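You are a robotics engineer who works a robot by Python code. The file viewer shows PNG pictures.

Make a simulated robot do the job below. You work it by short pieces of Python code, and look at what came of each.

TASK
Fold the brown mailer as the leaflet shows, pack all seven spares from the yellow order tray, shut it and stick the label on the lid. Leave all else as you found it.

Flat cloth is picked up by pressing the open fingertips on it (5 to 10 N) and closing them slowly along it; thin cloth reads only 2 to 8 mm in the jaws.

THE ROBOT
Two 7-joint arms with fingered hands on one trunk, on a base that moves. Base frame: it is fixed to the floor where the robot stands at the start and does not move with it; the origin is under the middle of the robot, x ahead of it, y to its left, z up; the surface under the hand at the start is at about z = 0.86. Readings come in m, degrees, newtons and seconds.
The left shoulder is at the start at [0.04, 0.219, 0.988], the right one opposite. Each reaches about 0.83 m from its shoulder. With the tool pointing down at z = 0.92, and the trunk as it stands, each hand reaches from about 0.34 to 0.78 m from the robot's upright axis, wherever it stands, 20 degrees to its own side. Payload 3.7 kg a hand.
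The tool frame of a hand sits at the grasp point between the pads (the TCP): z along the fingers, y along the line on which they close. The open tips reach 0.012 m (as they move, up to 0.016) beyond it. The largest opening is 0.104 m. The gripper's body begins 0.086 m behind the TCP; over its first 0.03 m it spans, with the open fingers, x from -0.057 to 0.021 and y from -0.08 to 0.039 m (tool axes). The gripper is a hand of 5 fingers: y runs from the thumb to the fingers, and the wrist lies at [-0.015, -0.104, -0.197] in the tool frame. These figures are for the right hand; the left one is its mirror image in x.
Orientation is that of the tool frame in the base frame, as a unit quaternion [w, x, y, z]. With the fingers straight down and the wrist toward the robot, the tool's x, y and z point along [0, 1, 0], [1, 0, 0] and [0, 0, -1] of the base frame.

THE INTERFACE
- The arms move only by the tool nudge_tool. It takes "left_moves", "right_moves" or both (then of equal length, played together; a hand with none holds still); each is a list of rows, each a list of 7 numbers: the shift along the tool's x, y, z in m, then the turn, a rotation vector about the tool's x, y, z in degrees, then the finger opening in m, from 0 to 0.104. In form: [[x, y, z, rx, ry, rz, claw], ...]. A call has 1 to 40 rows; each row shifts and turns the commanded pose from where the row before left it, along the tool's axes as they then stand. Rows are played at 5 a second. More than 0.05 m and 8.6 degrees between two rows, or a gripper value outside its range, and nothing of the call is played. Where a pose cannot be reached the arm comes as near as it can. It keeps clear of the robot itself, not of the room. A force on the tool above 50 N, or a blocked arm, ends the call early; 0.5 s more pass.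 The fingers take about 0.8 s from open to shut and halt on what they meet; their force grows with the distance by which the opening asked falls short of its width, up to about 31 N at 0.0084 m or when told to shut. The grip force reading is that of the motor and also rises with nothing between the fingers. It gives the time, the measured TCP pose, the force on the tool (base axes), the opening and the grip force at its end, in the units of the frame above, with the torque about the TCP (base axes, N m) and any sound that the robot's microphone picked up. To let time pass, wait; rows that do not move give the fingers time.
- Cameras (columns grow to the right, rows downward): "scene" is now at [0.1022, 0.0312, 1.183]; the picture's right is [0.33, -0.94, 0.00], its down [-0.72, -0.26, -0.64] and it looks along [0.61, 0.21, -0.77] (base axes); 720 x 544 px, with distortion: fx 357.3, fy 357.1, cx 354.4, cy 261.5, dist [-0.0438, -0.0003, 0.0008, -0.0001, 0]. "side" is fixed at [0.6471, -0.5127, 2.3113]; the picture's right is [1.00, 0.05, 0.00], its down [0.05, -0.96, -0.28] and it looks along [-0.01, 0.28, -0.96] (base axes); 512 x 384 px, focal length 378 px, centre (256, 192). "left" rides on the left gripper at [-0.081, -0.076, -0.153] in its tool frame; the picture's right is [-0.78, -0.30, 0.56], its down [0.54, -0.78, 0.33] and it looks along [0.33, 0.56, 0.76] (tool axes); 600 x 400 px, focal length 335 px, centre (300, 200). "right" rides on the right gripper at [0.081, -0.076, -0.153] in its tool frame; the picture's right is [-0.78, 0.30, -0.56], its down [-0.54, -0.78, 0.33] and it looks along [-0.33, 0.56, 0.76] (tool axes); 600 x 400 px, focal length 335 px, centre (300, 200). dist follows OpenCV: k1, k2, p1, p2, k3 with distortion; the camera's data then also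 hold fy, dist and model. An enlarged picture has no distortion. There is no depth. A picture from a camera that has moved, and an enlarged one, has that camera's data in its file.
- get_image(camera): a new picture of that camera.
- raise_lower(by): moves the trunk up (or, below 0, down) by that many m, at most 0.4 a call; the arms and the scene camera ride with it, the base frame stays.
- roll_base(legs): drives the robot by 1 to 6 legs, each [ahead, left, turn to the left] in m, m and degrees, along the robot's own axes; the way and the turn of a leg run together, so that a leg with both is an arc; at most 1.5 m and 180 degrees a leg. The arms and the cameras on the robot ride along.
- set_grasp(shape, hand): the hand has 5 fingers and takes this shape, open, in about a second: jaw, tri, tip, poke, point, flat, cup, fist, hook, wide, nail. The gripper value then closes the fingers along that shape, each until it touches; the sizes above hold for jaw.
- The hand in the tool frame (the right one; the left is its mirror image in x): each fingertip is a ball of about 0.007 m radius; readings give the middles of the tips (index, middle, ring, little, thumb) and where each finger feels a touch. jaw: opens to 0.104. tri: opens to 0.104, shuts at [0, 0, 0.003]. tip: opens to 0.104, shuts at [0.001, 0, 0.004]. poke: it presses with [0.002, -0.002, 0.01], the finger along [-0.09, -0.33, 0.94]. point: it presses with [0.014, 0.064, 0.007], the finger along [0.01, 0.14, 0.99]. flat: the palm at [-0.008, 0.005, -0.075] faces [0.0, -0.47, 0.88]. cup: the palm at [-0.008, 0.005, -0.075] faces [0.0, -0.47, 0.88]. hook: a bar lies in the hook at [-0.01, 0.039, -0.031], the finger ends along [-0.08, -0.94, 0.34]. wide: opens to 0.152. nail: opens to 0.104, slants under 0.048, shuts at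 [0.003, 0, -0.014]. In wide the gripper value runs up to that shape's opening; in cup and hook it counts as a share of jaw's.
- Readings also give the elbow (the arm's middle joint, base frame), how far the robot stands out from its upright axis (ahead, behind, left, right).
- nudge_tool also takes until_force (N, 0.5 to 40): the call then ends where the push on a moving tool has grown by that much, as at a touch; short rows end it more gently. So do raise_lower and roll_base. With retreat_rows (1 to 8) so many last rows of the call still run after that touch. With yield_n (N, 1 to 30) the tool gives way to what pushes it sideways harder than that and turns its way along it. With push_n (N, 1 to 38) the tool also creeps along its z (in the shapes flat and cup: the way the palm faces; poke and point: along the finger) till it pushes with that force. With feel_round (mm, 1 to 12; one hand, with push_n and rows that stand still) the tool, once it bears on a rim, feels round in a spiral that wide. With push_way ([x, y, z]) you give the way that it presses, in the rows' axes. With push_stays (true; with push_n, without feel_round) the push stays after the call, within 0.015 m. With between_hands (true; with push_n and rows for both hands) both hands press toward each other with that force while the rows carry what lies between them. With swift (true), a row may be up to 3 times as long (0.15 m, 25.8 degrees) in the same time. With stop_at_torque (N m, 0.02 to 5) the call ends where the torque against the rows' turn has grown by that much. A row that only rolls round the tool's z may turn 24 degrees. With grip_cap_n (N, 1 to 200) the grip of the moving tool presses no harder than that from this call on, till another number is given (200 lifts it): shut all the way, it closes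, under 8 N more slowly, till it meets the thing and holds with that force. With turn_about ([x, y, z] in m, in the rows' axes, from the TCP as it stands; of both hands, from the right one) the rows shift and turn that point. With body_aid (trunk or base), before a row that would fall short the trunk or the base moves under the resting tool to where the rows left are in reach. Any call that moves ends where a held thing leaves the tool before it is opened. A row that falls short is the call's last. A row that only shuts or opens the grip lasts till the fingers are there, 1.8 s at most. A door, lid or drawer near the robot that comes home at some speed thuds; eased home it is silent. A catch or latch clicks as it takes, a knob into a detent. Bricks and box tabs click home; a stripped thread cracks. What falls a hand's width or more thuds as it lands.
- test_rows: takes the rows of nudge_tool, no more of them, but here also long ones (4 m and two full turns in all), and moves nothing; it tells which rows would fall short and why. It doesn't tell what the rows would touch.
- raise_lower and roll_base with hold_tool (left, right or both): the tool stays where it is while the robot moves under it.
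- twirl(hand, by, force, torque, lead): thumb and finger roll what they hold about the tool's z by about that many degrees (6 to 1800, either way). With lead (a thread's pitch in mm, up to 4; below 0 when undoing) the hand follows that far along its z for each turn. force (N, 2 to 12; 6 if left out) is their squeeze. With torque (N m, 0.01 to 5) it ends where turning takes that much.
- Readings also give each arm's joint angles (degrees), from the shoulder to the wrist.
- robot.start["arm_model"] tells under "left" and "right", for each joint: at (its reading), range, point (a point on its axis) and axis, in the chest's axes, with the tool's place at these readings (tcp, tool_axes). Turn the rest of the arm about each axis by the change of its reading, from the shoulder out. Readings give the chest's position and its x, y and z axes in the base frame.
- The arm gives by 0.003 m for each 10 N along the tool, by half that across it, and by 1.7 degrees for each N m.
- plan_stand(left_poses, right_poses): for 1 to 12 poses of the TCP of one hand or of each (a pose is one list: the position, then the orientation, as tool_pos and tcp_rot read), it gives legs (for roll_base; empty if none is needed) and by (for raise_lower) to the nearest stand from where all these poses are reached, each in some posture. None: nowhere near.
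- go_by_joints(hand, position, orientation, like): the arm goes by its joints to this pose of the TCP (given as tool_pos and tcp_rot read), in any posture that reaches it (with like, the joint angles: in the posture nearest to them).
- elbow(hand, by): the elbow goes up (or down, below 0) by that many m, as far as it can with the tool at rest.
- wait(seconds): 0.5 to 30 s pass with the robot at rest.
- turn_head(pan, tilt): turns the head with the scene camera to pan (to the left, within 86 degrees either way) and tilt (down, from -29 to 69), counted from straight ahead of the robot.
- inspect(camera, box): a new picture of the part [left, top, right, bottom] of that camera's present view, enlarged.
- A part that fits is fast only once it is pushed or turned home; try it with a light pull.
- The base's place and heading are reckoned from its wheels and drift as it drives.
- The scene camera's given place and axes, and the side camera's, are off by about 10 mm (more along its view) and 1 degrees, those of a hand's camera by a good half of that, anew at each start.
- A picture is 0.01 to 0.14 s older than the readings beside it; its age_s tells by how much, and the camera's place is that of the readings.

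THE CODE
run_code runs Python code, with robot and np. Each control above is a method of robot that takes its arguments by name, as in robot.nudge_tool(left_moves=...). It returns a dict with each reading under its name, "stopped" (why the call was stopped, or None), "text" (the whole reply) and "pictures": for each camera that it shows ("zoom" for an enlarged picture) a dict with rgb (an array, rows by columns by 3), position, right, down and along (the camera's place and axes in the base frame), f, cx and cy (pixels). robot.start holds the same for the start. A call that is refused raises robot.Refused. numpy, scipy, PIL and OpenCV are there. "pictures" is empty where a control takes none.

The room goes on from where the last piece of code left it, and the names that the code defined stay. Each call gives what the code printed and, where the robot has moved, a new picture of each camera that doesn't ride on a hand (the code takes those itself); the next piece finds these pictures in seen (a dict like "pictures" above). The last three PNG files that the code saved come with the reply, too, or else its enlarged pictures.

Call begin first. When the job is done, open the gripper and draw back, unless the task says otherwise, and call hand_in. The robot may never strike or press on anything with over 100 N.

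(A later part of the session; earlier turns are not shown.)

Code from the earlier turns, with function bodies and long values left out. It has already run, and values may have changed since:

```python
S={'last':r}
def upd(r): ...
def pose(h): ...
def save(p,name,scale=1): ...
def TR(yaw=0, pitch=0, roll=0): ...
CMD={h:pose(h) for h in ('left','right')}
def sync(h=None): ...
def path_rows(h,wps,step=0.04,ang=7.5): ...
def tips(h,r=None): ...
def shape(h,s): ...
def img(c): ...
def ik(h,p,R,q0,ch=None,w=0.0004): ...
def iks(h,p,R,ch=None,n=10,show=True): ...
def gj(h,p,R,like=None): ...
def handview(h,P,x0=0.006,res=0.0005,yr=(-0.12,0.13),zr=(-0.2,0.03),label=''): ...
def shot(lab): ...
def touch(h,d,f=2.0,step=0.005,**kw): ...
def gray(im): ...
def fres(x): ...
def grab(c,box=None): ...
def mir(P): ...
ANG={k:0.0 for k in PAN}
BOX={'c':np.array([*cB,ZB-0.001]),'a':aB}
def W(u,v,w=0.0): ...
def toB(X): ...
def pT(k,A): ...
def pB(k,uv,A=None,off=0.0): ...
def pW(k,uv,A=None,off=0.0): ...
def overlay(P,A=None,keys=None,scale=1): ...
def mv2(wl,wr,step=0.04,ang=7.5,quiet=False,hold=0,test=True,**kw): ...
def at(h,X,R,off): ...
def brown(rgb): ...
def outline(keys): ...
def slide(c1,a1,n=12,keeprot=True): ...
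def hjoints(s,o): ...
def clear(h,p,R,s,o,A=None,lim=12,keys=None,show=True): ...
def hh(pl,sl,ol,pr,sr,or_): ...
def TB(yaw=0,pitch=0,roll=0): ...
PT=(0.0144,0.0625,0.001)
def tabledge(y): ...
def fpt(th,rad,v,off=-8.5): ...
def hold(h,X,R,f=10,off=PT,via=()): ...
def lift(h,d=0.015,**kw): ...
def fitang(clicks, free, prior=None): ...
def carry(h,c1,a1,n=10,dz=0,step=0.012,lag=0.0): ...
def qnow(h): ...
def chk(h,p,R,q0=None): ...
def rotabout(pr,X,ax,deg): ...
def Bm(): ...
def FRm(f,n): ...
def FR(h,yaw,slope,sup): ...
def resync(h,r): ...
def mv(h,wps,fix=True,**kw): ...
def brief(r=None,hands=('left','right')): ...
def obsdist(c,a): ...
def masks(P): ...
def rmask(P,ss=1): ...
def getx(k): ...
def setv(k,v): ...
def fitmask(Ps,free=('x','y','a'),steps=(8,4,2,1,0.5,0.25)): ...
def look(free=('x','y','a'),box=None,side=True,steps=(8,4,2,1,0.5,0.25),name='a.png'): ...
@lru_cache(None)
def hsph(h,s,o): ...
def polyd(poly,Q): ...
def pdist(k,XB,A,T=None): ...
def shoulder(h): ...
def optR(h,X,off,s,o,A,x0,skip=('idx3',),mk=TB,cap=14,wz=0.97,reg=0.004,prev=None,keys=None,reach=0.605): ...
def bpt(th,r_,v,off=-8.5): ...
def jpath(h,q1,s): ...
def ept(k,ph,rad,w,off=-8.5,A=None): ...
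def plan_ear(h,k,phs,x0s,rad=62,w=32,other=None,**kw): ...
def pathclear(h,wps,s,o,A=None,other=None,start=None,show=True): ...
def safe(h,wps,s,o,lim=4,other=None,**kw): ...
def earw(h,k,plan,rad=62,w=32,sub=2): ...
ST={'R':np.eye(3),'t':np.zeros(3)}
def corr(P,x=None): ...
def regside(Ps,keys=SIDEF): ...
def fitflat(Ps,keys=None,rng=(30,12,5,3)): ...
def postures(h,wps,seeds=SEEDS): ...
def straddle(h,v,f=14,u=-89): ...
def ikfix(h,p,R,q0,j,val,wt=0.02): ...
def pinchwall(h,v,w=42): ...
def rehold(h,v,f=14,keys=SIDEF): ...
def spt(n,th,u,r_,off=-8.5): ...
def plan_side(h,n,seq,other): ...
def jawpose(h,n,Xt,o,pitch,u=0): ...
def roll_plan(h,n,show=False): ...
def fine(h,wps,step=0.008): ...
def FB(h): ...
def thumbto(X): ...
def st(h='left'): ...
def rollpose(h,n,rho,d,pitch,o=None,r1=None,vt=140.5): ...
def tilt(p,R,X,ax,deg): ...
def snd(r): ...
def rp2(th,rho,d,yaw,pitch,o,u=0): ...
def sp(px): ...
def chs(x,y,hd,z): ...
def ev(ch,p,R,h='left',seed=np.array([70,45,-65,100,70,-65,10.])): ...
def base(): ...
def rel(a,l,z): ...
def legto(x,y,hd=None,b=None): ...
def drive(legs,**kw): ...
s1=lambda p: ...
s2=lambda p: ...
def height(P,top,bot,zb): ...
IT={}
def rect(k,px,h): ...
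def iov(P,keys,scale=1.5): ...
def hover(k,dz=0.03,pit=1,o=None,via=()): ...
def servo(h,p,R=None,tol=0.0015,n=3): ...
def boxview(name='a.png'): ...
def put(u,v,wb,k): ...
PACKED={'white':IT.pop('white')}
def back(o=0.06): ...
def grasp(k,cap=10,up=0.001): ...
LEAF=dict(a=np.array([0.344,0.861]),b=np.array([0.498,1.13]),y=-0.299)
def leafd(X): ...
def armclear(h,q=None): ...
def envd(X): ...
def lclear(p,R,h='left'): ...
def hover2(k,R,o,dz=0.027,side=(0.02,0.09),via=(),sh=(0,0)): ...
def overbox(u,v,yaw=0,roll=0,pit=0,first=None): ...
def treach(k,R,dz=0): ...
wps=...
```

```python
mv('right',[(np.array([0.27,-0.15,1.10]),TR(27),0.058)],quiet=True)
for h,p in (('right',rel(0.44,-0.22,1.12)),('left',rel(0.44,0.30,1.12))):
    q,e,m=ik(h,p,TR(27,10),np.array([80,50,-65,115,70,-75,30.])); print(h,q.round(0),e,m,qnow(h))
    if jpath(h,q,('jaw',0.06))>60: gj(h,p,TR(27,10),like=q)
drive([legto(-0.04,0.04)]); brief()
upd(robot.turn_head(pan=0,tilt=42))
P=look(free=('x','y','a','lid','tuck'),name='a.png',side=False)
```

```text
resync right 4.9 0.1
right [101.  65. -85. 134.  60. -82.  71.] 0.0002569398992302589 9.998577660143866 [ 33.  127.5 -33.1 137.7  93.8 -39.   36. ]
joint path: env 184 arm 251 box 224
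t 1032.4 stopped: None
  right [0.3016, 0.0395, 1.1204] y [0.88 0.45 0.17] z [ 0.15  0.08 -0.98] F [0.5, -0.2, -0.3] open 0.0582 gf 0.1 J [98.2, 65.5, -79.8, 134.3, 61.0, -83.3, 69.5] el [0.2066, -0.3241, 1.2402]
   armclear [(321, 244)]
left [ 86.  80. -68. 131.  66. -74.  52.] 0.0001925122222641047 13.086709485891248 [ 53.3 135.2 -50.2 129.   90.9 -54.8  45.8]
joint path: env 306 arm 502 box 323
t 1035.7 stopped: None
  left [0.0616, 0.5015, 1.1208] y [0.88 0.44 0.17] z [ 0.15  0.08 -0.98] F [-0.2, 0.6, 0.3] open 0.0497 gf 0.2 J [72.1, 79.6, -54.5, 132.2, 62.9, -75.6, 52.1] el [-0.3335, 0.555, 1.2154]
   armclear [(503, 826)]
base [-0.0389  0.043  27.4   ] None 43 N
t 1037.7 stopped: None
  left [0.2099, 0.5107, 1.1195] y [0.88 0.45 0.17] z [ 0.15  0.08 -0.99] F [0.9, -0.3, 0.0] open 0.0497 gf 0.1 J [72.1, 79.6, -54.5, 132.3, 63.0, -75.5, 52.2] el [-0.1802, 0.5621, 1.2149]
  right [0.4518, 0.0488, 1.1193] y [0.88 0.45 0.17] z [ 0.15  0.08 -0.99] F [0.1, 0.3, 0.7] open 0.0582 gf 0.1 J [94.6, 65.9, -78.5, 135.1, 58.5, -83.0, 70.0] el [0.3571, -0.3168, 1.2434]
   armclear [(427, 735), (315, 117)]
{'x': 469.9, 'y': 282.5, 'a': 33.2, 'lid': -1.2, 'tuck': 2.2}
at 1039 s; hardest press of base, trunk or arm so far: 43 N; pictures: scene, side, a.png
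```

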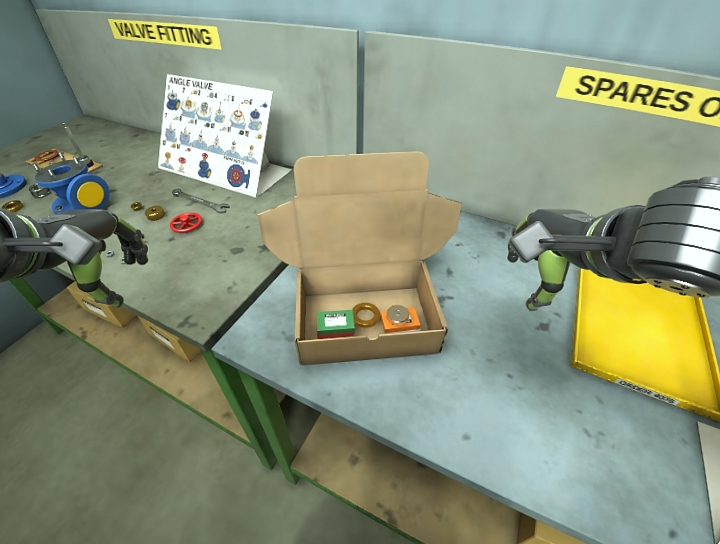

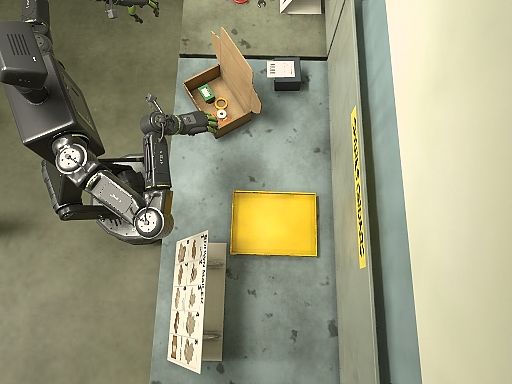

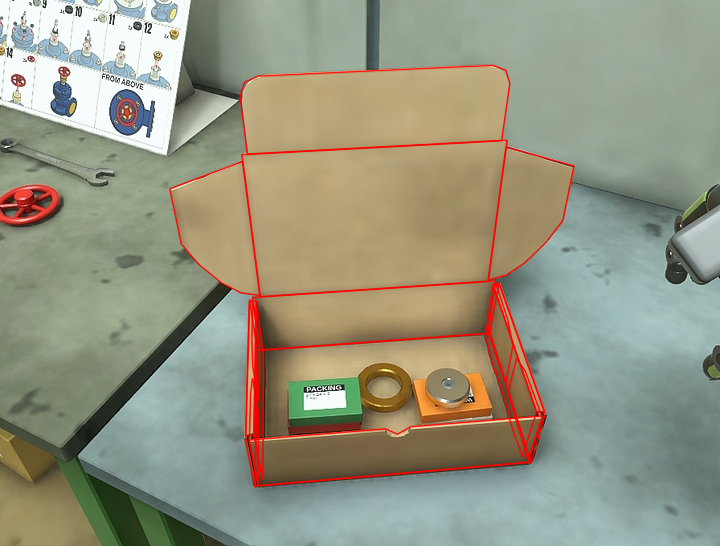

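```python
ST['t']=ST['t']+[0.0035,-0.0115,0]; LEAF['y']=-0.309
def holdpose(h,v,pit=8): return (pW('tuck',(366,v))[0],TB(0,pit))
def flapway(h,n,phis,r=55,s=281,pit=6,yaw=0):
    sv=1 if n=='L' else -1; out=[]
    for ph in phis:
        X=pW('dust'+n,(s,sv*(121+r)),{**ANG,'dust'+n:ph},-8.5)[0]; out.append(at(h,X,TB(yaw,pit),PT))
    return out
HP=holdpose('right',-55); print(toB(HP[0]).round(0)); postures('right',[(HP[0]+[0,0,0.075],HP[1]),HP],seeds=[])
PH=[-22,0,20,40,60,80,100,120,140,148]
FW=flapway('left','L',PH); postures('left',[(FW[0][0]+[0,0,0.06],FW[0][1])]+FW,seeds=[])
C,Rr,Nn=hsph('left','point',0)
for ph,w in zip(PH,FW):
    A={**ANG,'dustL':max(ph,0)}; X=w[0]+C@w[1].T; XB=toB(X); D={k:(pdist(k,XB,A)-Rr*1000) for k in ('dustL','lid','tuck')}; m=~np.char.startswith(Nn,'idx')
    print(ph,toB(w[0]+w[1]@(np.array(PT)*[-1,1,1])).round(0),'flap idx',D['dustL'][~m].min().round(0),'rest',D['dustL'][m].min().round(0),'lid',D['lid'].min().round(0),'tuck',D['tuck'].min().round(0),hh(w,'point',0,HP,'jaw',0.0)[2])
```

```text
[103. -55. 280.]
0 margin 39 arm [323 228] [105.  16. -81.  61.  67. -73.  42.] -> [ 96.  19. -81.  69.  59. -70.  47.]
0 margin 32 arm [319 605] [ 96.  38. -87.  93.  57. -76.  64.] -> [ 96.  28. -95. 102.  52. -81.  85.]
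-22 [126. 169. 193.] flap idx -2.0 rest -3.0 lid 36.0 tuck 47.0 66
0 [106. 176. 195.] flap idx -7.0 rest 17.0 lid 48.0 tuck 57.0 76
20 [ 87. 176. 196.] flap idx -8.0 rest 17.0 lid 48.0 tuck 64.0 84
40 [ 69. 169. 198.] flap idx -7.0 rest 13.0 lid 48.0 tuck 68.0 90
60 [ 55. 156. 199.] flap idx -6.0 rest 10.0 lid 48.0 tuck 68.0 94
80 [ 45. 139. 199.] flap idx -1.0 rest 11.0 lid 48.0 tuck 67.0 96
100 [ 42. 120. 200.] flap idx 1.0 rest 15.0 lid 48.0 tuck 66.0 95
120 [ 46. 101. 199.] flap idx 1.0 rest 21.0 lid 44.0 tuck 63.0 91
140 [ 56.  84. 199.] flap idx 1.0 rest 26.0 lid 34.0 tuck 56.0 84
148 [ 62.  79. 198.] flap idx 1.0 rest 28.0 lid 28.0 tuck 52.0 81
at 1039 s; hardest press of base, trunk or arm so far: 43 N; pictures: none, as the robot has not moved
```

```python
shape('right','tri'); sync('right'); shape('left','point'); sync('left')
safe('right',[(W(-30,-130,330),TB(0,8),0.04),(HP[0]+[0,0,0.075],HP[1],0.04),(HP[0],HP[1],0.04)],'jaw',0.04,lim=3)
print(servo('right',HP[0]).round(1))
r=mv('right',[(None,None,0.0)],hold=3,grip_cap_n=6,quiet=True,fix=False); st('right')
FW=flapway('left','L',[-12,0,20,40,60,80,100,120,140,148],pit=2)
safe('left',[(FW[0][0]+Bm()@[-0.08,0.03,0.08],FW[0][1]),(FW[0][0]+[0,0,0.05],FW[0][1]),FW[0]],'point',0.0,lim=0,other=(pose('right'),'jaw',0.0)); print(toB(tips('left')).round(0).tolist())
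save(overlay(grab('scene',[200,90,520,380])),'a.png')
```

```text
path [(99, 'tuck', 'mid2'), (25, 'tuck', 'mid3'), (13, 'tuck', 'idx1')]
t 1043.8 stopped: None
  right [0.5842, 0.2947, 1.1445] y [0.83 0.54 0.14] z [ 0.12  0.08 -0.99] F [1.0, -0.1, 2.3] open 0.0397 gf 0.1 J [96.4, 18.7, -80.1, 69.0, 59.2, -71.1, 47.1] el [0.4063, -0.0664, 1.2599]
  > right_touch: [-, -, [-0.0279, 0.0074, -0.0294], -, -]
   armclear [(318, 228)]
[0.  0.8 0.1]
t 1047.9 F [-0.   1.1  3.9] M [ 0.03 -0.01 -0.02] o 0.0 gf 5.8 mid [110. -63. 277.] th [ 96. -55. 276.] touch [1, 1, 0, 0, 1] None
path [(80, 'dustL', 'idx3'), (22, 'dustL', 'idx3'), (-6, 'dustL', 'idx2')]
Traceback (most recent call last):
  File "code201", line 6, in <module>
    safe('left',[(FW[0][0]+Bm()@[-0.08,0.03,0.08],FW[0][1]),(FW[0][0]+[0,0,0.05],FW[0][1]),FW[0]],'point',0.0,lim=0,other=(pose('right'),'jaw',0.0)); print(toB(tips('left')).round(0).tolist())
    ~~~~^^^^^^^^^^^^^^^^^^^^^^^^^^^^^^^^^^^^^^^^^^^^^^^^^^^^^^^^^^^^^^^^^^^^^^^^^^^^^^^^^^^^^^^^^^^^^^^^^^^^^^^^^^^^^^^^^^^^^^^^^^^^^^^^^^^^^^^^^^^^
  File "code82", line 18, in safe
    if pathclear(h,wps,s,o,other=other)<lim: raise RuntimeError('path too tight')
                                             ^^^^^^^^^^^^^^^^^^^^^^^^^^^^^^^^^^^^
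RuntimeError: path too tight
at 1048 s; hardest press of base, trunk or arm so far: 43 N; pictures: scene, side
```

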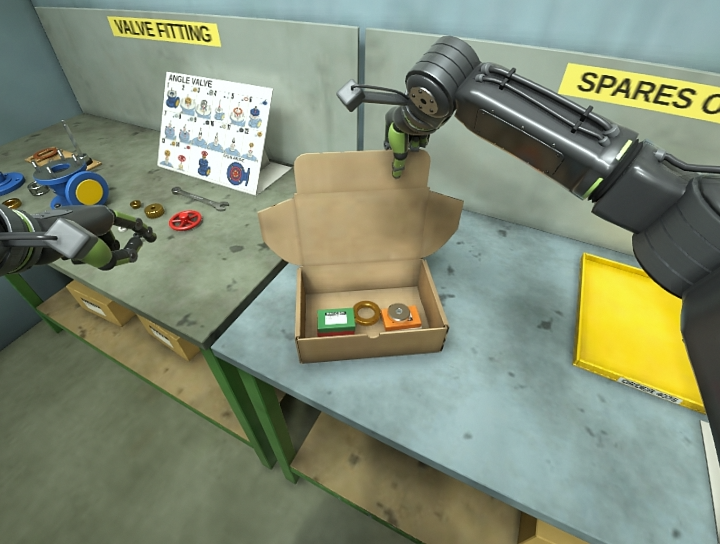

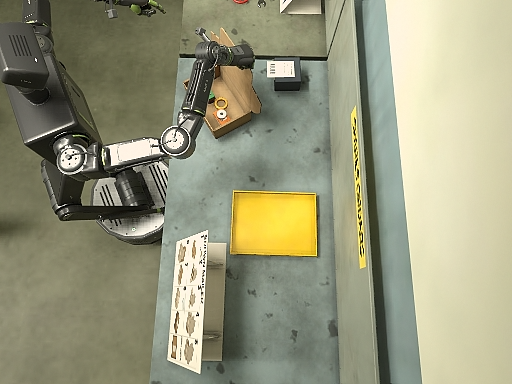

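```python
mv('right',[(None,None,0.012)],hold=1,quiet=True,fix=False); mv('right',[(CMD['right'][0]+[0,0,0.007],None,0.012)],quiet=True,fix=False); mv('right',[(None,None,0.0)],hold=3,grip_cap_n=6,quiet=True,fix=False); st('right')
PH=[-16,0,20,40,60,80,100,120,140,148]; FW=flapway('left','L',PH,pit=-12,s=284); postures('left',[(FW[0][0]+[0,0,0.06],FW[0][1])]+FW,seeds=[])
for ph,w in zip(PH,FW):
    A={**ANG,'dustL':max(ph,0)}; X=w[0]+C@w[1].T; XB=toB(X); D={k:(pdist(k,XB,A)-Rr*1000) for k in ('dustL','lid','tuck')}; m=~np.char.startswith(Nn,'idx')
    print(ph,'flap idx',D['dustL'][~m].min().round(0),'rest',D['dustL'][m].min().round(0),'lid',D['lid'].min().round(0),'tuck',D['tuck'].min().round(0),hh(w,'point',0,pose('right'),'jaw',0.0))
```

```text
t 1052.4 F [-0.4 -0.1  0.6] M [ 0.01 -0.02 -0.01] o 0.0 gf 6.1 mid [108. -66. 282.] th [ 96. -58. 280.] touch [1, 1, 0, 0, 1] None
0 margin 32 arm [361 636] [105.  30. -92.  72.  82. -83.  48.] -> [103.  23. -96.  85.  79. -81.  69.]
-16 flap idx 5.0 rest 1.0 lid 38.0 tuck 45.0 (np.str_('cam'), np.str_('cam'), 38)
0 flap idx -8.0 rest 12.0 lid 46.0 tuck 52.0 (np.str_('cam'), np.str_('cam'), 39)
20 flap idx -8.0 rest 13.0 lid 48.0 tuck 58.0 (np.str_('cam'), np.str_('cam'), 40)
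40 flap idx -6.0 rest 13.0 lid 48.0 tuck 61.0 (np.str_('cam'), np.str_('cam'), 39)
60 flap idx -3.0 rest 12.0 lid 48.0 tuck 63.0 (np.str_('cam'), np.str_('cam'), 37)
80 flap idx 0.0 rest 12.0 lid 48.0 tuck 62.0 (np.str_('cam'), np.str_('cam'), 33)
100 flap idx 1.0 rest 15.0 lid 48.0 tuck 61.0 (np.str_('cam'), np.str_('cam'), 28)
120 flap idx 0.0 rest 19.0 lid 44.0 tuck 57.0 (np.str_('cam'), np.str_('cam'), 23)
140 flap idx 1.0 rest 23.0 lid 34.0 tuck 46.0 (np.str_('cam'), np.str_('cam'), 17)
148 flap idx 0.0 rest 25.0 lid 28.0 tuck 40.0 (np.str_('cam'), np.str_('cam'), 14)
at 1052 s; hardest press of base, trunk or arm so far: 43 N; pictures: scene, side
```

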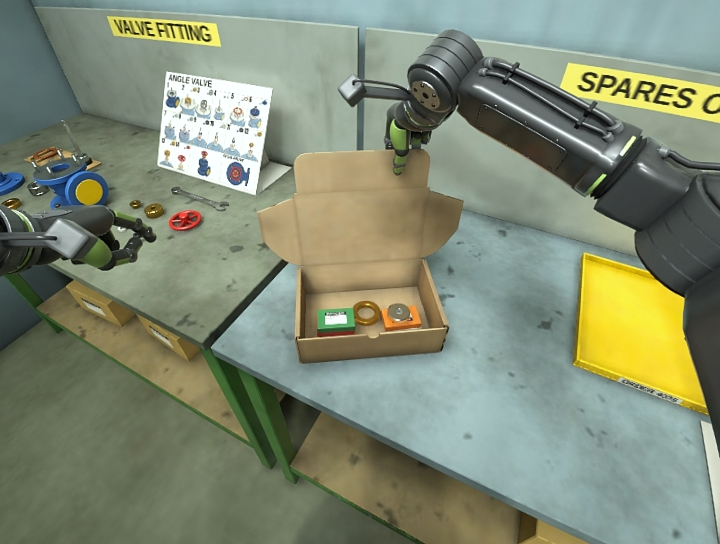

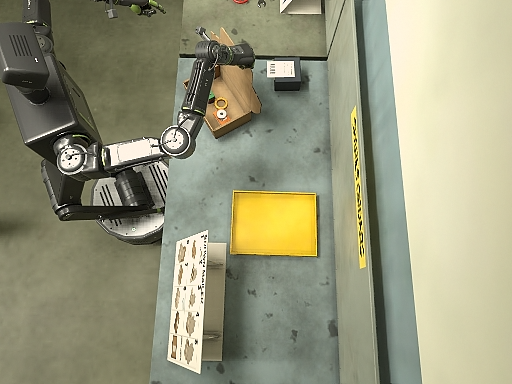

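```python
def flapway(h,n,phis,pits,r=55,s=284,yaw=35):
    sv=1 if n=='L' else -1
    return [at(h,pW('dust'+n,(s,sv*(121+r)),{**ANG,'dust'+n:ph},-8.5)[0],TB(-sv*yaw,pt),PT) for ph,pt in zip(phis,pits)]
def flapcheck(h,n,PH,FW):
    C,Rr,Nn=hsph(h,'point',0); o='right' if h=='left' else 'left'
    for ph,w in zip(PH,FW):
        A={**ANG,'dust'+n:max(ph,0)}; X=w[0]+C@w[1].T; XB=toB(X); D={k:(pdist(k,XB,A)-Rr*1000) for k in ('dust'+n,'lid','tuck')}; m=~np.char.startswith(Nn,'idx')
        d=hh(w,'point',0,pose(o),'jaw',0.0) if h=='left' else hh(pose(o),'jaw',0.0,w,'point',0)
        print(ph,'flap idx',D['dust'+n][~m].min().round(0),'rest',D['dust'+n][m].min().round(0),'lid',D['lid'].min().round(0),'tuck',D['tuck'].min().round(0),'hand',d[2],'env',(envd(X)-Rr*1000).min().round(0))
PH=[-15,0,20,40,60,80,100,120,135,145]; PIT=[-6,-6,-6,-4,-2,0,2,4,5,5]
FW=flapway('left','L',PH,PIT); postures('left',[(FW[0][0]+[0,0,0.06],FW[0][1])]+FW,seeds=[]); flapcheck('left','L',PH,FW)
```

```text
0 margin 40 arm [319 717] [ 96.  37. -78.  69.  87. -75.   4.] -> [ 82.  40. -75.  98.  65. -64.  31.]
-15 flap idx 5.0 rest 4.0 lid 48.0 tuck 59.0 hand 121 env 192.0
0 flap idx -8.0 rest 14.0 lid 48.0 tuck 62.0 hand 127 env 193.0
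20 flap idx -5.0 rest 12.0 lid 48.0 tuck 65.0 hand 131 env 195.0
40 flap idx -2.0 rest 11.0 lid 48.0 tuck 67.0 hand 138 env 196.0
60 flap idx 1.0 rest 14.0 lid 48.0 tuck 66.0 hand 140 env 197.0
80 flap idx 1.0 rest 18.0 lid 48.0 tuck 65.0 hand 139 env 198.0
100 flap idx 1.0 rest 24.0 lid 48.0 tuck 64.0 hand 135 env 198.0
120 flap idx 0.0 rest 30.0 lid 44.0 tuck 61.0 hand 128 env 198.0
135 flap idx 1.0 rest 33.0 lid 37.0 tuck 51.0 hand 120 env 197.0
145 flap idx 1.0 rest 34.0 lid 31.0 tuck 43.0 hand 112 env 197.0
at 1052 s; hardest press of base, trunk or arm so far: 43 N; pictures: none, as the robot has not moved
```

```python
safe('left',[(FW[0][0]+Bm()@[-0.08,0.03,0.08],FW[0][1]),(FW[0][0]+[0,0,0.05],FW[0][1]),FW[0]],'point',0.0,lim=0,other=(pose('right'),'jaw',0.0),quiet=True)
for ph,w in list(zip(PH,FW))[1:9]:
    r=mv('left',[w],step=0.01,quiet=True,fix=False); print(ph,FB('left'),FB('right'),r.get('left_touch',[None])[0] is not None); snd(r)
    if np.linalg.norm(FB('left'))>7: break
save(overlay(grab('scene',[200,90,520,380]),{**ANG,'dustL':135}),'a.png')
mv('left',FW[7:3:-1],step=0.012,quiet=True,fix=False)
Zs=grab('side',[170,20,275,145]); save(Zs,'b.png',scale=1.6); save(grab('scene',[240,150,380,300]),'c.png')
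```

```text
path [(79, 'dustL', 'idx3'), (25, 'dustL', 'idx3'), (4, 'dustL', 'th3')]
resync left 3.4 0.2
0 [ 0.3 -0.1  0.5] [-0.9  1.2 -0.1] True
20 [ 2.3 -0.7 -0.3] [-1.6  0.2 -0.1] True
40 [1.9 2.5 0.6] [-1.2  0.2 -1.1] True
60 [0.7 4.8 0.8] [-1.1 -1.5 -0.1] True
80 [ 0.6  3.8 -0.3] [ 0.1 -0.6  0.8] True
100 [ 0.6  3.3 -0.1] [-0.6 -1.1 -0.3] True
120 [-1.3  2.6 -0.3] [ 0.5 -1.4 -0.1] True
135 [-1.8  3.7  0.2] [ 1.4 -0.3  0. ] True
resync left 3.5 0.2
at 1065 s; hardest press of base, trunk or arm so far: 43 N; pictures: scene, side, a.png, b.png, c.png
```

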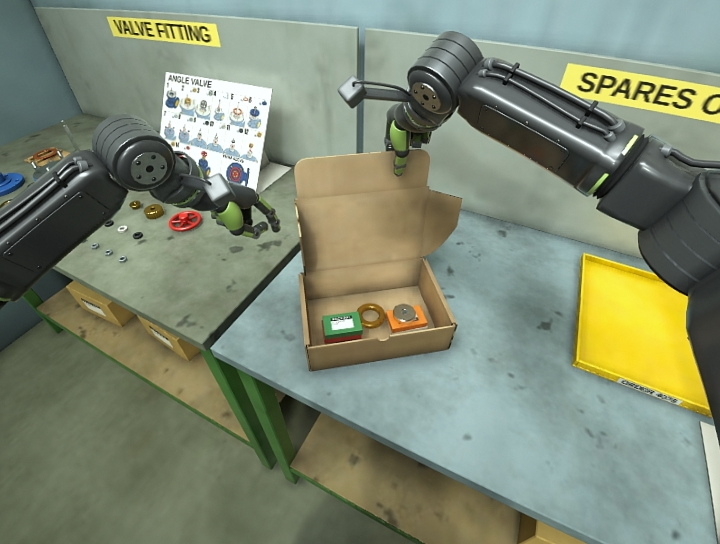

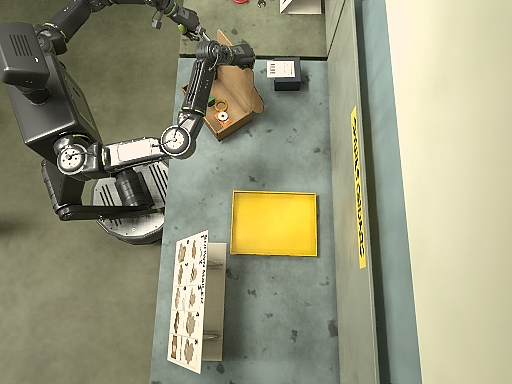

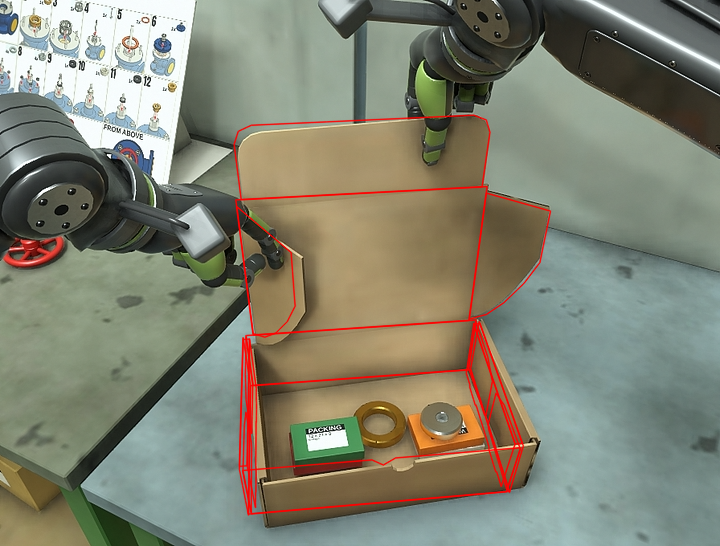

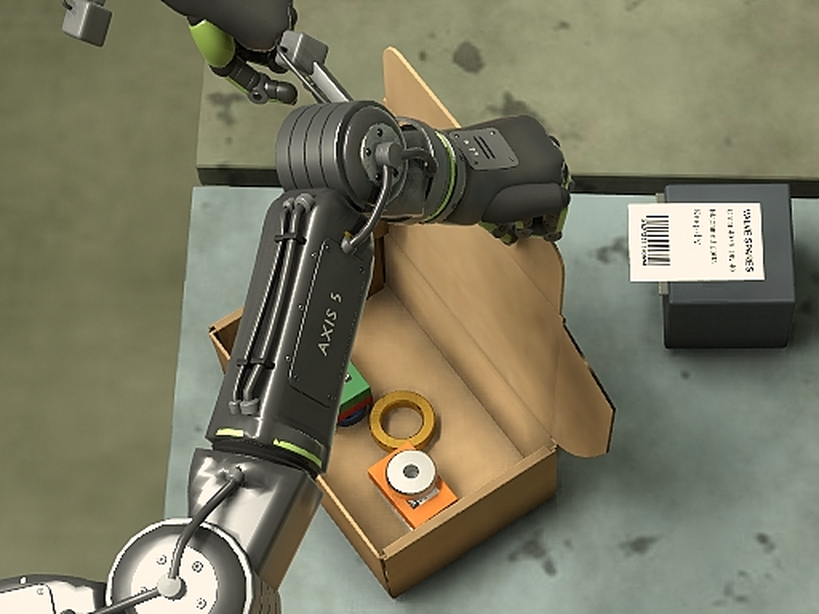

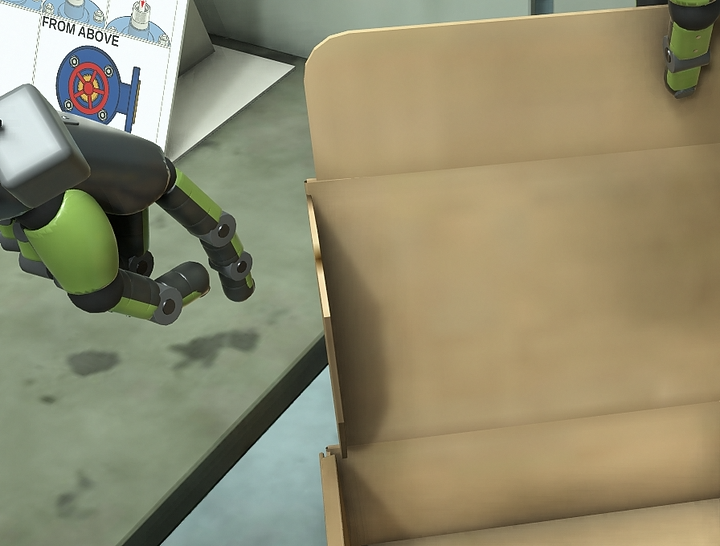

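```python
ANG['dustL']=92; BOX['a']=37; BOX['c'][:2]=[0.470,0.267]
P=look(free=('x','y','a','lid'),name='a.png',side=False)
Z=grab('scene',[280,180,330,285]); save(overlay(Z,keys=['dustL','lid','rimL']),'b.png'); Pl=grab('left'); save(overlay(Pl,keys=['dustL','lid','rimL'],scale=1.5),'c.png')
```

```text
{'x': 470.5, 'y': 270.8, 'a': 37.8, 'lid': -1.0}
at 1065 s; hardest press of base, trunk or arm so far: 43 N; pictures: a.png, b.png, c.png
```

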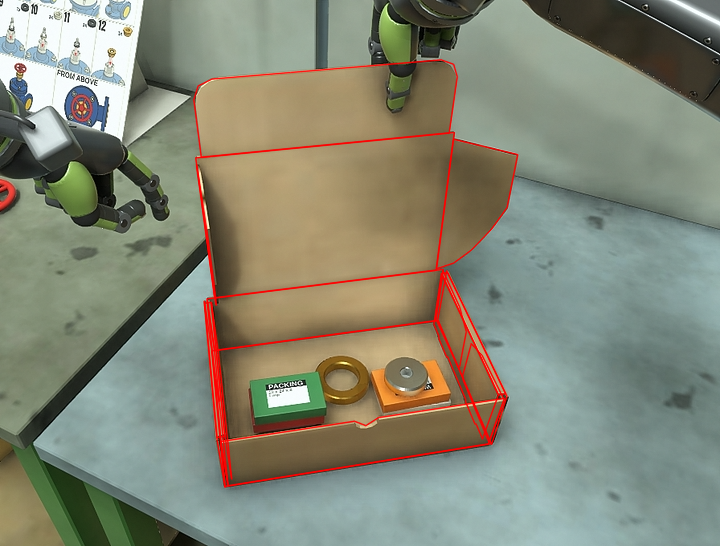

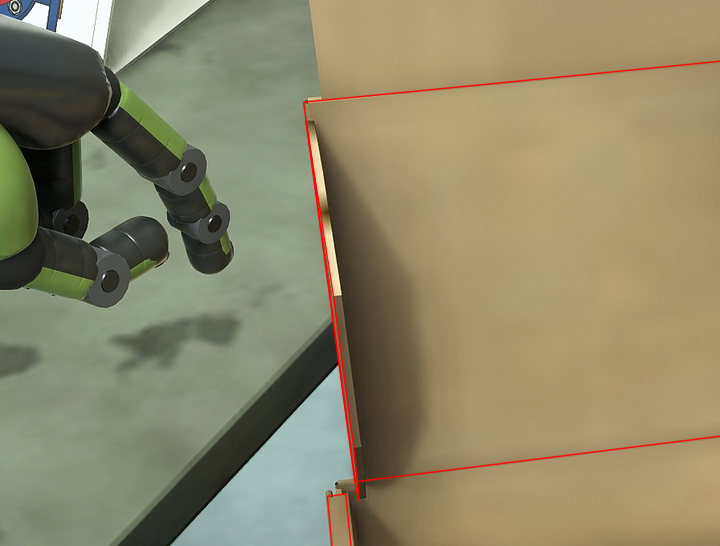

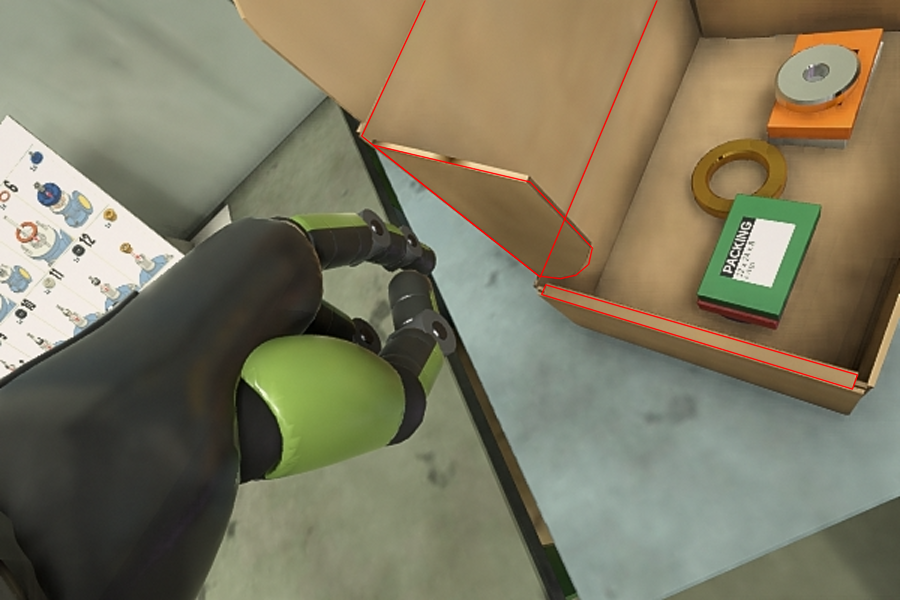

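```python
PH2=[70,90,110,128,141]; FW=flapway('left','L',PH2,[0,0,3,5,5])
r=mv('left',FW,step=0.01,quiet=True,fix=False,hold=3); print(FB('left'),FB('right'))
mv('left',FW[3::-1],step=0.012,quiet=True,fix=False)
P=look(free=('x','y','a','lid'),name='a.png',side=False); ANG['dustL']=97
Pl=grab('left'); save(overlay(Pl,keys=['dustL','lid','rimL'],scale=1.5),'c.png')
mv('right',[(None,None,0.04)],hold=1,quiet=True,fix=False); sync('right')
mv('right',[(CMD['right'][0]+[0,0,0.07],None,0.04),(W(-20,-220,320),TB(20,5),0.04)])
mv('left',[(CMD['left'][0]+Bm()@[-0.02,0.0,0.16],TB(-15,8))],quiet=True)
shape('left','tri'); sync('left'); shape('right','point'); sync('right')
P=look(free=('x','y','a','lid','tuck'),name='b.png',side=False)
```

```text
[-1.   2.1 -0.7] [ 0.2 -1.3  0.1]
{'x': 470.2, 'y': 270.8, 'a': 37.8, 'lid': -1.0}
t 1075.2 stopped: None
  right [0.5895, 0.0822, 1.1815] y [0.53 0.84 0.09] z [ 0.05  0.08 -1.  ] F [-0.2, -0.9, -0.1] open 0.0398 gf 0.1 J [96.1, 52.6, -69.7, 84.9, 89.7, -73.1, 2.5] el [0.3872, -0.2514, 1.2475]
   armclear [(309, 103)]
resync left 3.0 0.3
{'x': 470.8, 'y': 270.5, 'a': 37.8, 'lid': -1.0, 'tuck': 3.5}
at 1080 s; hardest press of base, trunk or arm so far: 43 N; pictures: scene, side, a.png, c.png, b.png
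```

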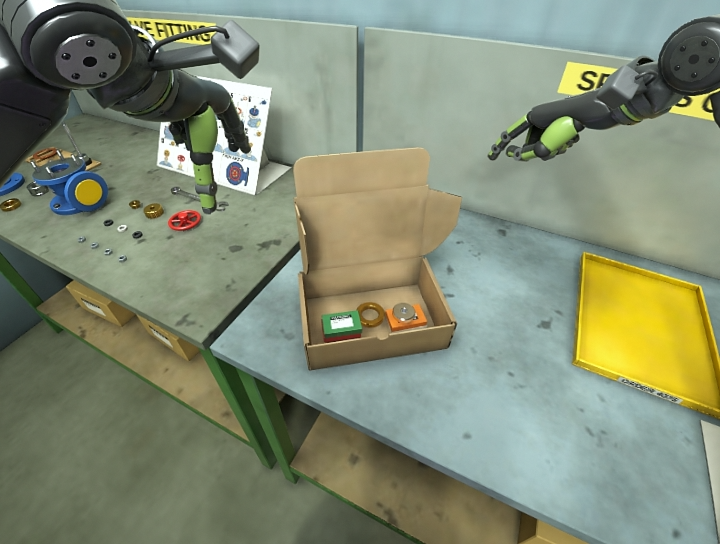

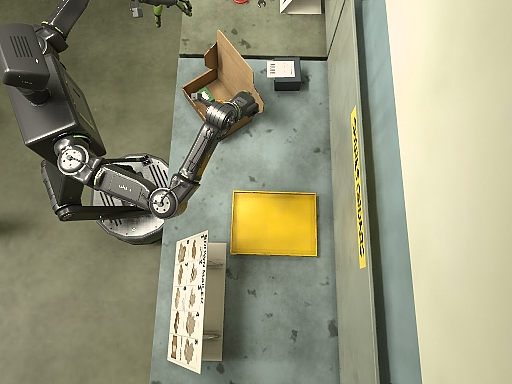

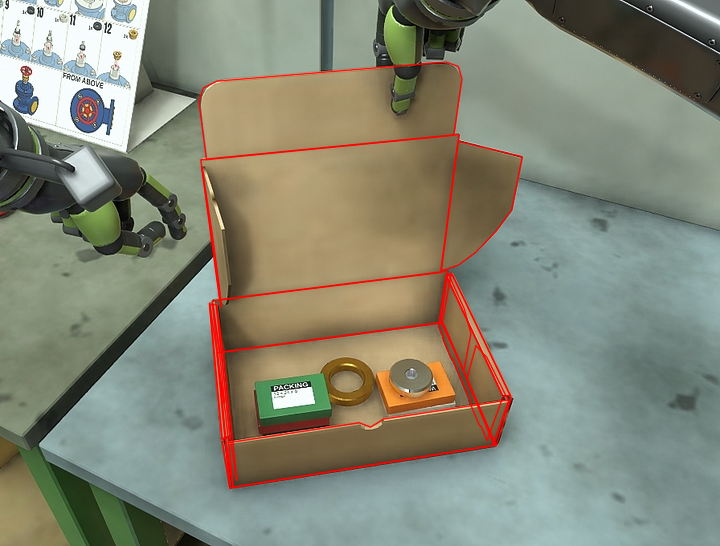

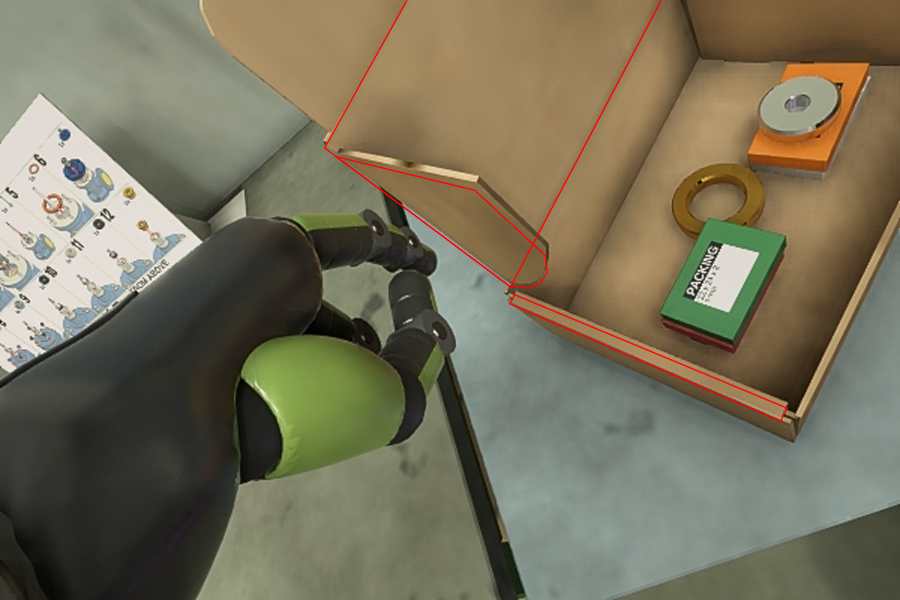

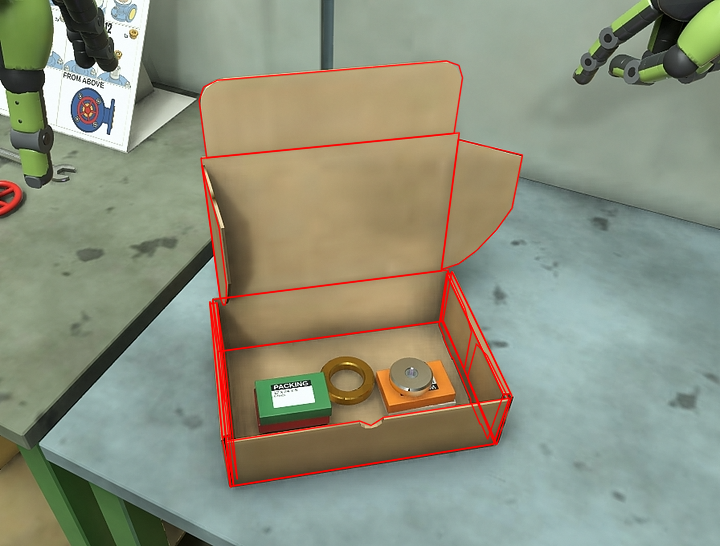

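```python
ANG['dustL']=101
HP=(pW('tuck',(373,55))[0],TB(0,8))
safe('left',[(HP[0]+Bm()@[-0.03,0.03,0.075],HP[1],0.04),(HP[0]+[0,0,0.07],HP[1],0.04),(HP[0],HP[1],0.04)],'jaw',0.04,lim=3,other=(pose('right'),'point',0.0))
print(servo('left',HP[0]).round(1))
r=mv('left',[(None,None,0.0)],hold=3,grip_cap_n=8,quiet=True,fix=False); st('left')
PH=[-15,0,20,40,60,80,100,120,133]; PIT=[-6,-6,-6,-4,-2,0,2,4,5]
FW=flapway('right','R',PH,PIT,yaw=28); postures('right',[(FW[0][0]+[0,0,0.06],FW[0][1])]+FW,seeds=[]); flapcheck('right','R',PH,FW)
```

```text
path [(38, 'tuck', 'mid3'), (36, 'tuck', 'th3'), (15, 'tuck', 'idx1')]
t 1083.1 stopped: None
  left [0.5172, 0.3748, 1.1484] y [0.79 0.6  0.14] z [ 0.11  0.08 -0.99] F [-0.7, -0.3, 0.1] open 0.0397 gf 0.0 J [91.0, 10.7, -69.7, 71.1, 42.6, -90.1, 62.1] el [0.1514, 0.4356, 1.2393]
   armclear [(329, 606)]
[-0.2  0.1  0.2]
t 1086.8 F [ 0.8  0.2 -0.8] M [0.01 0.   0.01] o 0.0002 gf 8.2 mid [106.  64. 284.] th [ 92.  55. 283.] touch [1, 1, 0, 0, 1] None
0 margin 37 arm [258  80] [ 95.  26. -71.  41.  89. -78. -24.] -> [ 78.  44. -68.  90.  78. -62.   5.]
-15 flap idx 4.0 rest 4.0 lid 48.0 tuck 57.0 hand 104 env 175.0
0 flap idx -8.0 rest 14.0 lid 48.0 tuck 61.0 hand 110 env 186.0
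20 flap idx -6.0 rest 13.0 lid 48.0 tuck 65.0 hand 115 env 195.0
40 flap idx -3.0 rest 11.0 lid 48.0 tuck 67.0 hand 122 env 196.0
60 flap idx 0.0 rest 13.0 lid 48.0 tuck 66.0 hand 126 env 197.0
80 flap idx 0.0 rest 17.0 lid 48.0 tuck 65.0 hand 126 env 197.0
100 flap idx 0.0 rest 22.0 lid 48.0 tuck 64.0 hand 123 env 198.0
120 flap idx 0.0 rest 28.0 lid 44.0 tuck 61.0 hand 118 env 197.0
133 flap idx 1.0 rest 31.0 lid 38.0 tuck 56.0 hand 113 env 191.0
at 1087 s; hardest press of base, trunk or arm so far: 43 N; pictures: scene, side
```

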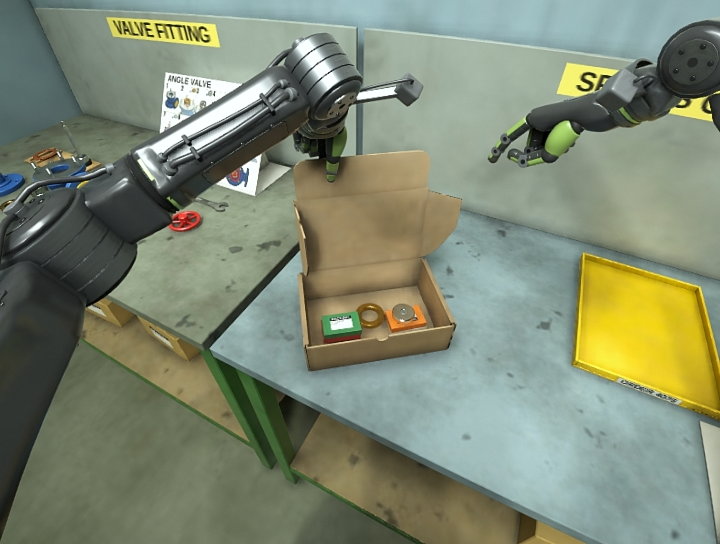

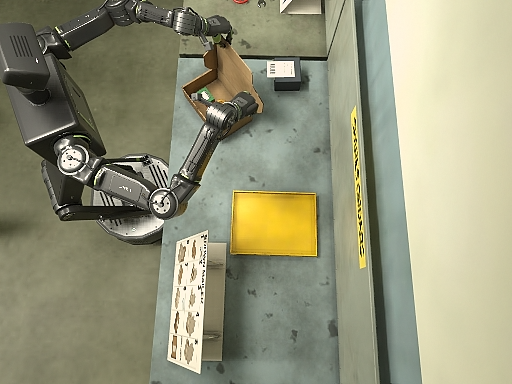

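```python
safe('right',[(FW[0][0]+[0,0,0.06],FW[0][1])],'point',0.0,lim=5,other=(pose('left'),'jaw',0.0),quiet=True); print(armclear('right'))
safe('right',[FW[0]],'point',0.0,lim=0,other=(pose('left'),'jaw',0.0),quiet=True); print(armclear('right'))
for ph,w in list(zip(PH,FW))[1:]:
    r=mv('right',[w],step=0.01,quiet=True,fix=False); print(ph,FB('right'),FB('left'),r.get('right_touch',[None])[0] is not None,armclear('right')); snd(r)
    if np.linalg.norm(FB('right'))>7 or armclear('right')[1]<35: break
else:
    mv('right',FW[7:3:-1],step=0.012,quiet=True,fix=False)
ANG['dustR']=92
P=look(free=('x','y','a','lid'),name='a.png',side=False)
Pr=grab('right'); save(overlay(Pr,keys=['dustR','lid','rimR'],scale=1.5),'c.png')
```

```text
path [(34, 'dustR', 'idx3')]
(317, 188)
path [(4, 'dustR', 'th3')]
(298, 159)
0 [-0.4 -0.2  1. ] [0.4 0.3 0.6] False (295, 145)
20 [1.6 0.1 0.1] [-1.1  0.6  0.6] True (295, 124)
40 [ 1.8 -2.   0.4] [-1.6 -0.5 -0.4] True (288, 104)
60 [ 0.7 -1.3  1. ] [-1.4  0.1 -0.7] True (283, 91)
80 [ 1.4 -1.2  1. ] [-0.5  0.3 -0.1] True (278, 84)
100 [ 1.6 -2.3 -0.4] [-1.8  1.6 -0.4] True (278, 82)
120 [ 0.  -3.4  0.6] [-1.2  2.7 -0.8] True (273, 82)
133 [-1.2 -9.6  2.2] [ 0.5  7.  -0.2] True (270, 83)
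{'x': 428.0, 'y': 294.5, 'a': 17.4, 'lid': -2.0}
at 1097 s; hardest press of base, trunk or arm so far: 43 N; pictures: scene, side, a.png, c.png
```

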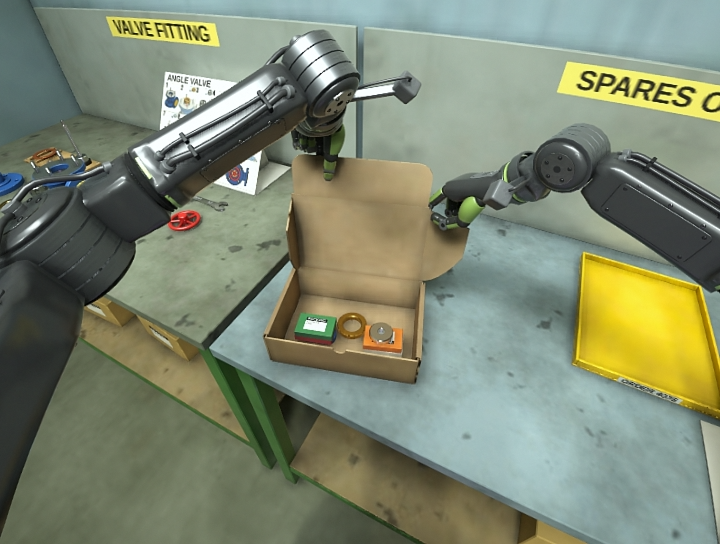

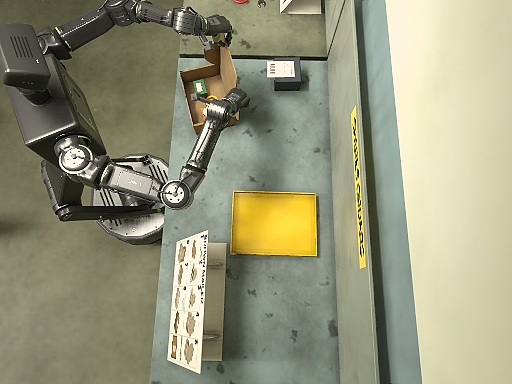

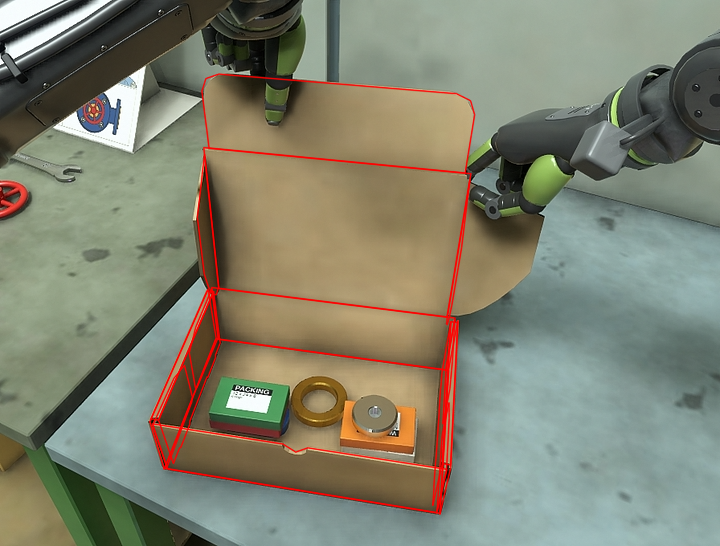

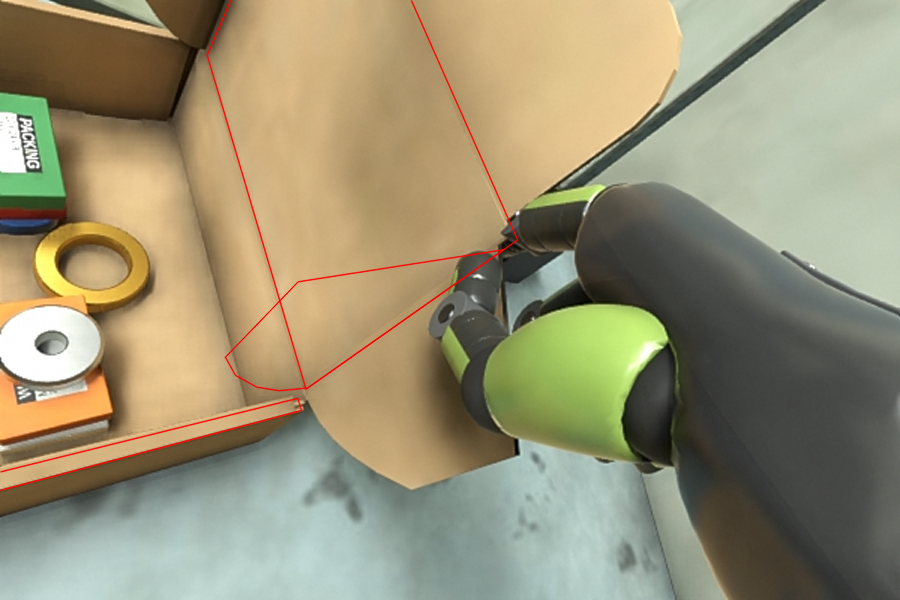

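```python
sync('right'); p,R=CMD['right']
mv('right',[(p+Bm()@[0.003,-0.03,0.005],None)],step=0.01,quiet=True,fix=False); print(FB('right'),FB('left'))
mv('right',[(CMD['right'][0]+Bm()@[0,-0.01,0.07],None),(CMD['right'][0]+Bm()@[-0.03,-0.08,0.09],None)],quiet=True); print(armclear('right'))
mv('left',[(None,None,0.04)],hold=1,quiet=True,fix=False); sync('left'); mv('left',[(CMD['left'][0]+[0,0,0.07],None,0.04)],quiet=True)
ANG['dustR']=5
P=look(free=('x','y','a','lid','tuck','dustR'),name='a.png',side=False)
PH=[-15,0,20,40,60,80,100,120,133]; FW=flapway('right','R',PH,PIT,r=60,s=282,yaw=40)
for v,yw,rl in ((-45,0,0),(-45,-10,-20),(-60,-10,-25),(-30,-10,-20)):
    HP=(pW('tuck',(368,v))[0],TB(yw,6,rl)); C,Rr,Nn=hsph('left','jaw',0.005); X=HP[0]+C@HP[1].T; m=~np.char.endswith(Nn,'3')
    q,e,mg=ik('left',HP[0],HP[1],qnow('left'))
    print(v,yw,rl,[hh(HP,'jaw',0.0,w,'point',0)[2] for w in FW],'tuck',(pdist('tuck',toB(X),ANG)-Rr*1000)[m].min().round(0),q.round(0),round(e,3),round(mg))
postures('right',[(FW[0][0]+[0,0,0.06],FW[0][1])]+FW,seeds=[])
```

```text
resync right 3.1 1.2
[-0.2 -0.4  0.4] [0.1 0.9 0.6]
(304, 93)
{'x': 431.8, 'y': 293.5, 'a': 16.0, 'lid': -2.0, 'tuck': 7.0, 'dustR': 7.5}
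-45 0 0 [49, 56, 64, 77, 88, 85, 77, 67, 60] tuck 4.0 [100.   6. -85.  68.  63. -72.  54.] 0.0 29
-45 -10 -20 [125, 130, 133, 133, 128, 118, 105, 89, 78] tuck 3.0 [ 90.  14. -72.  68.  75. -60.  38.] 0.0 37
-60 -10 -25 [110, 115, 118, 119, 115, 106, 94, 79, 69] tuck 4.0 [ 88.  13. -70.  67.  76. -58.  38.] 0.0 36
-30 -10 -20 [138, 143, 146, 146, 141, 130, 116, 100, 88] tuck 3.0 [ 90.  16. -71.  69.  76. -60.  37.] 0.0 39
0 margin 31 arm [274  76] [ 96.  47. -79.  84.  88. -75.   9.] -> [ 82.  49. -75. 112.  64. -65.  37.]
at 1103 s; hardest press of base, trunk or arm so far: 43 N; pictures: scene, side, a.png
```

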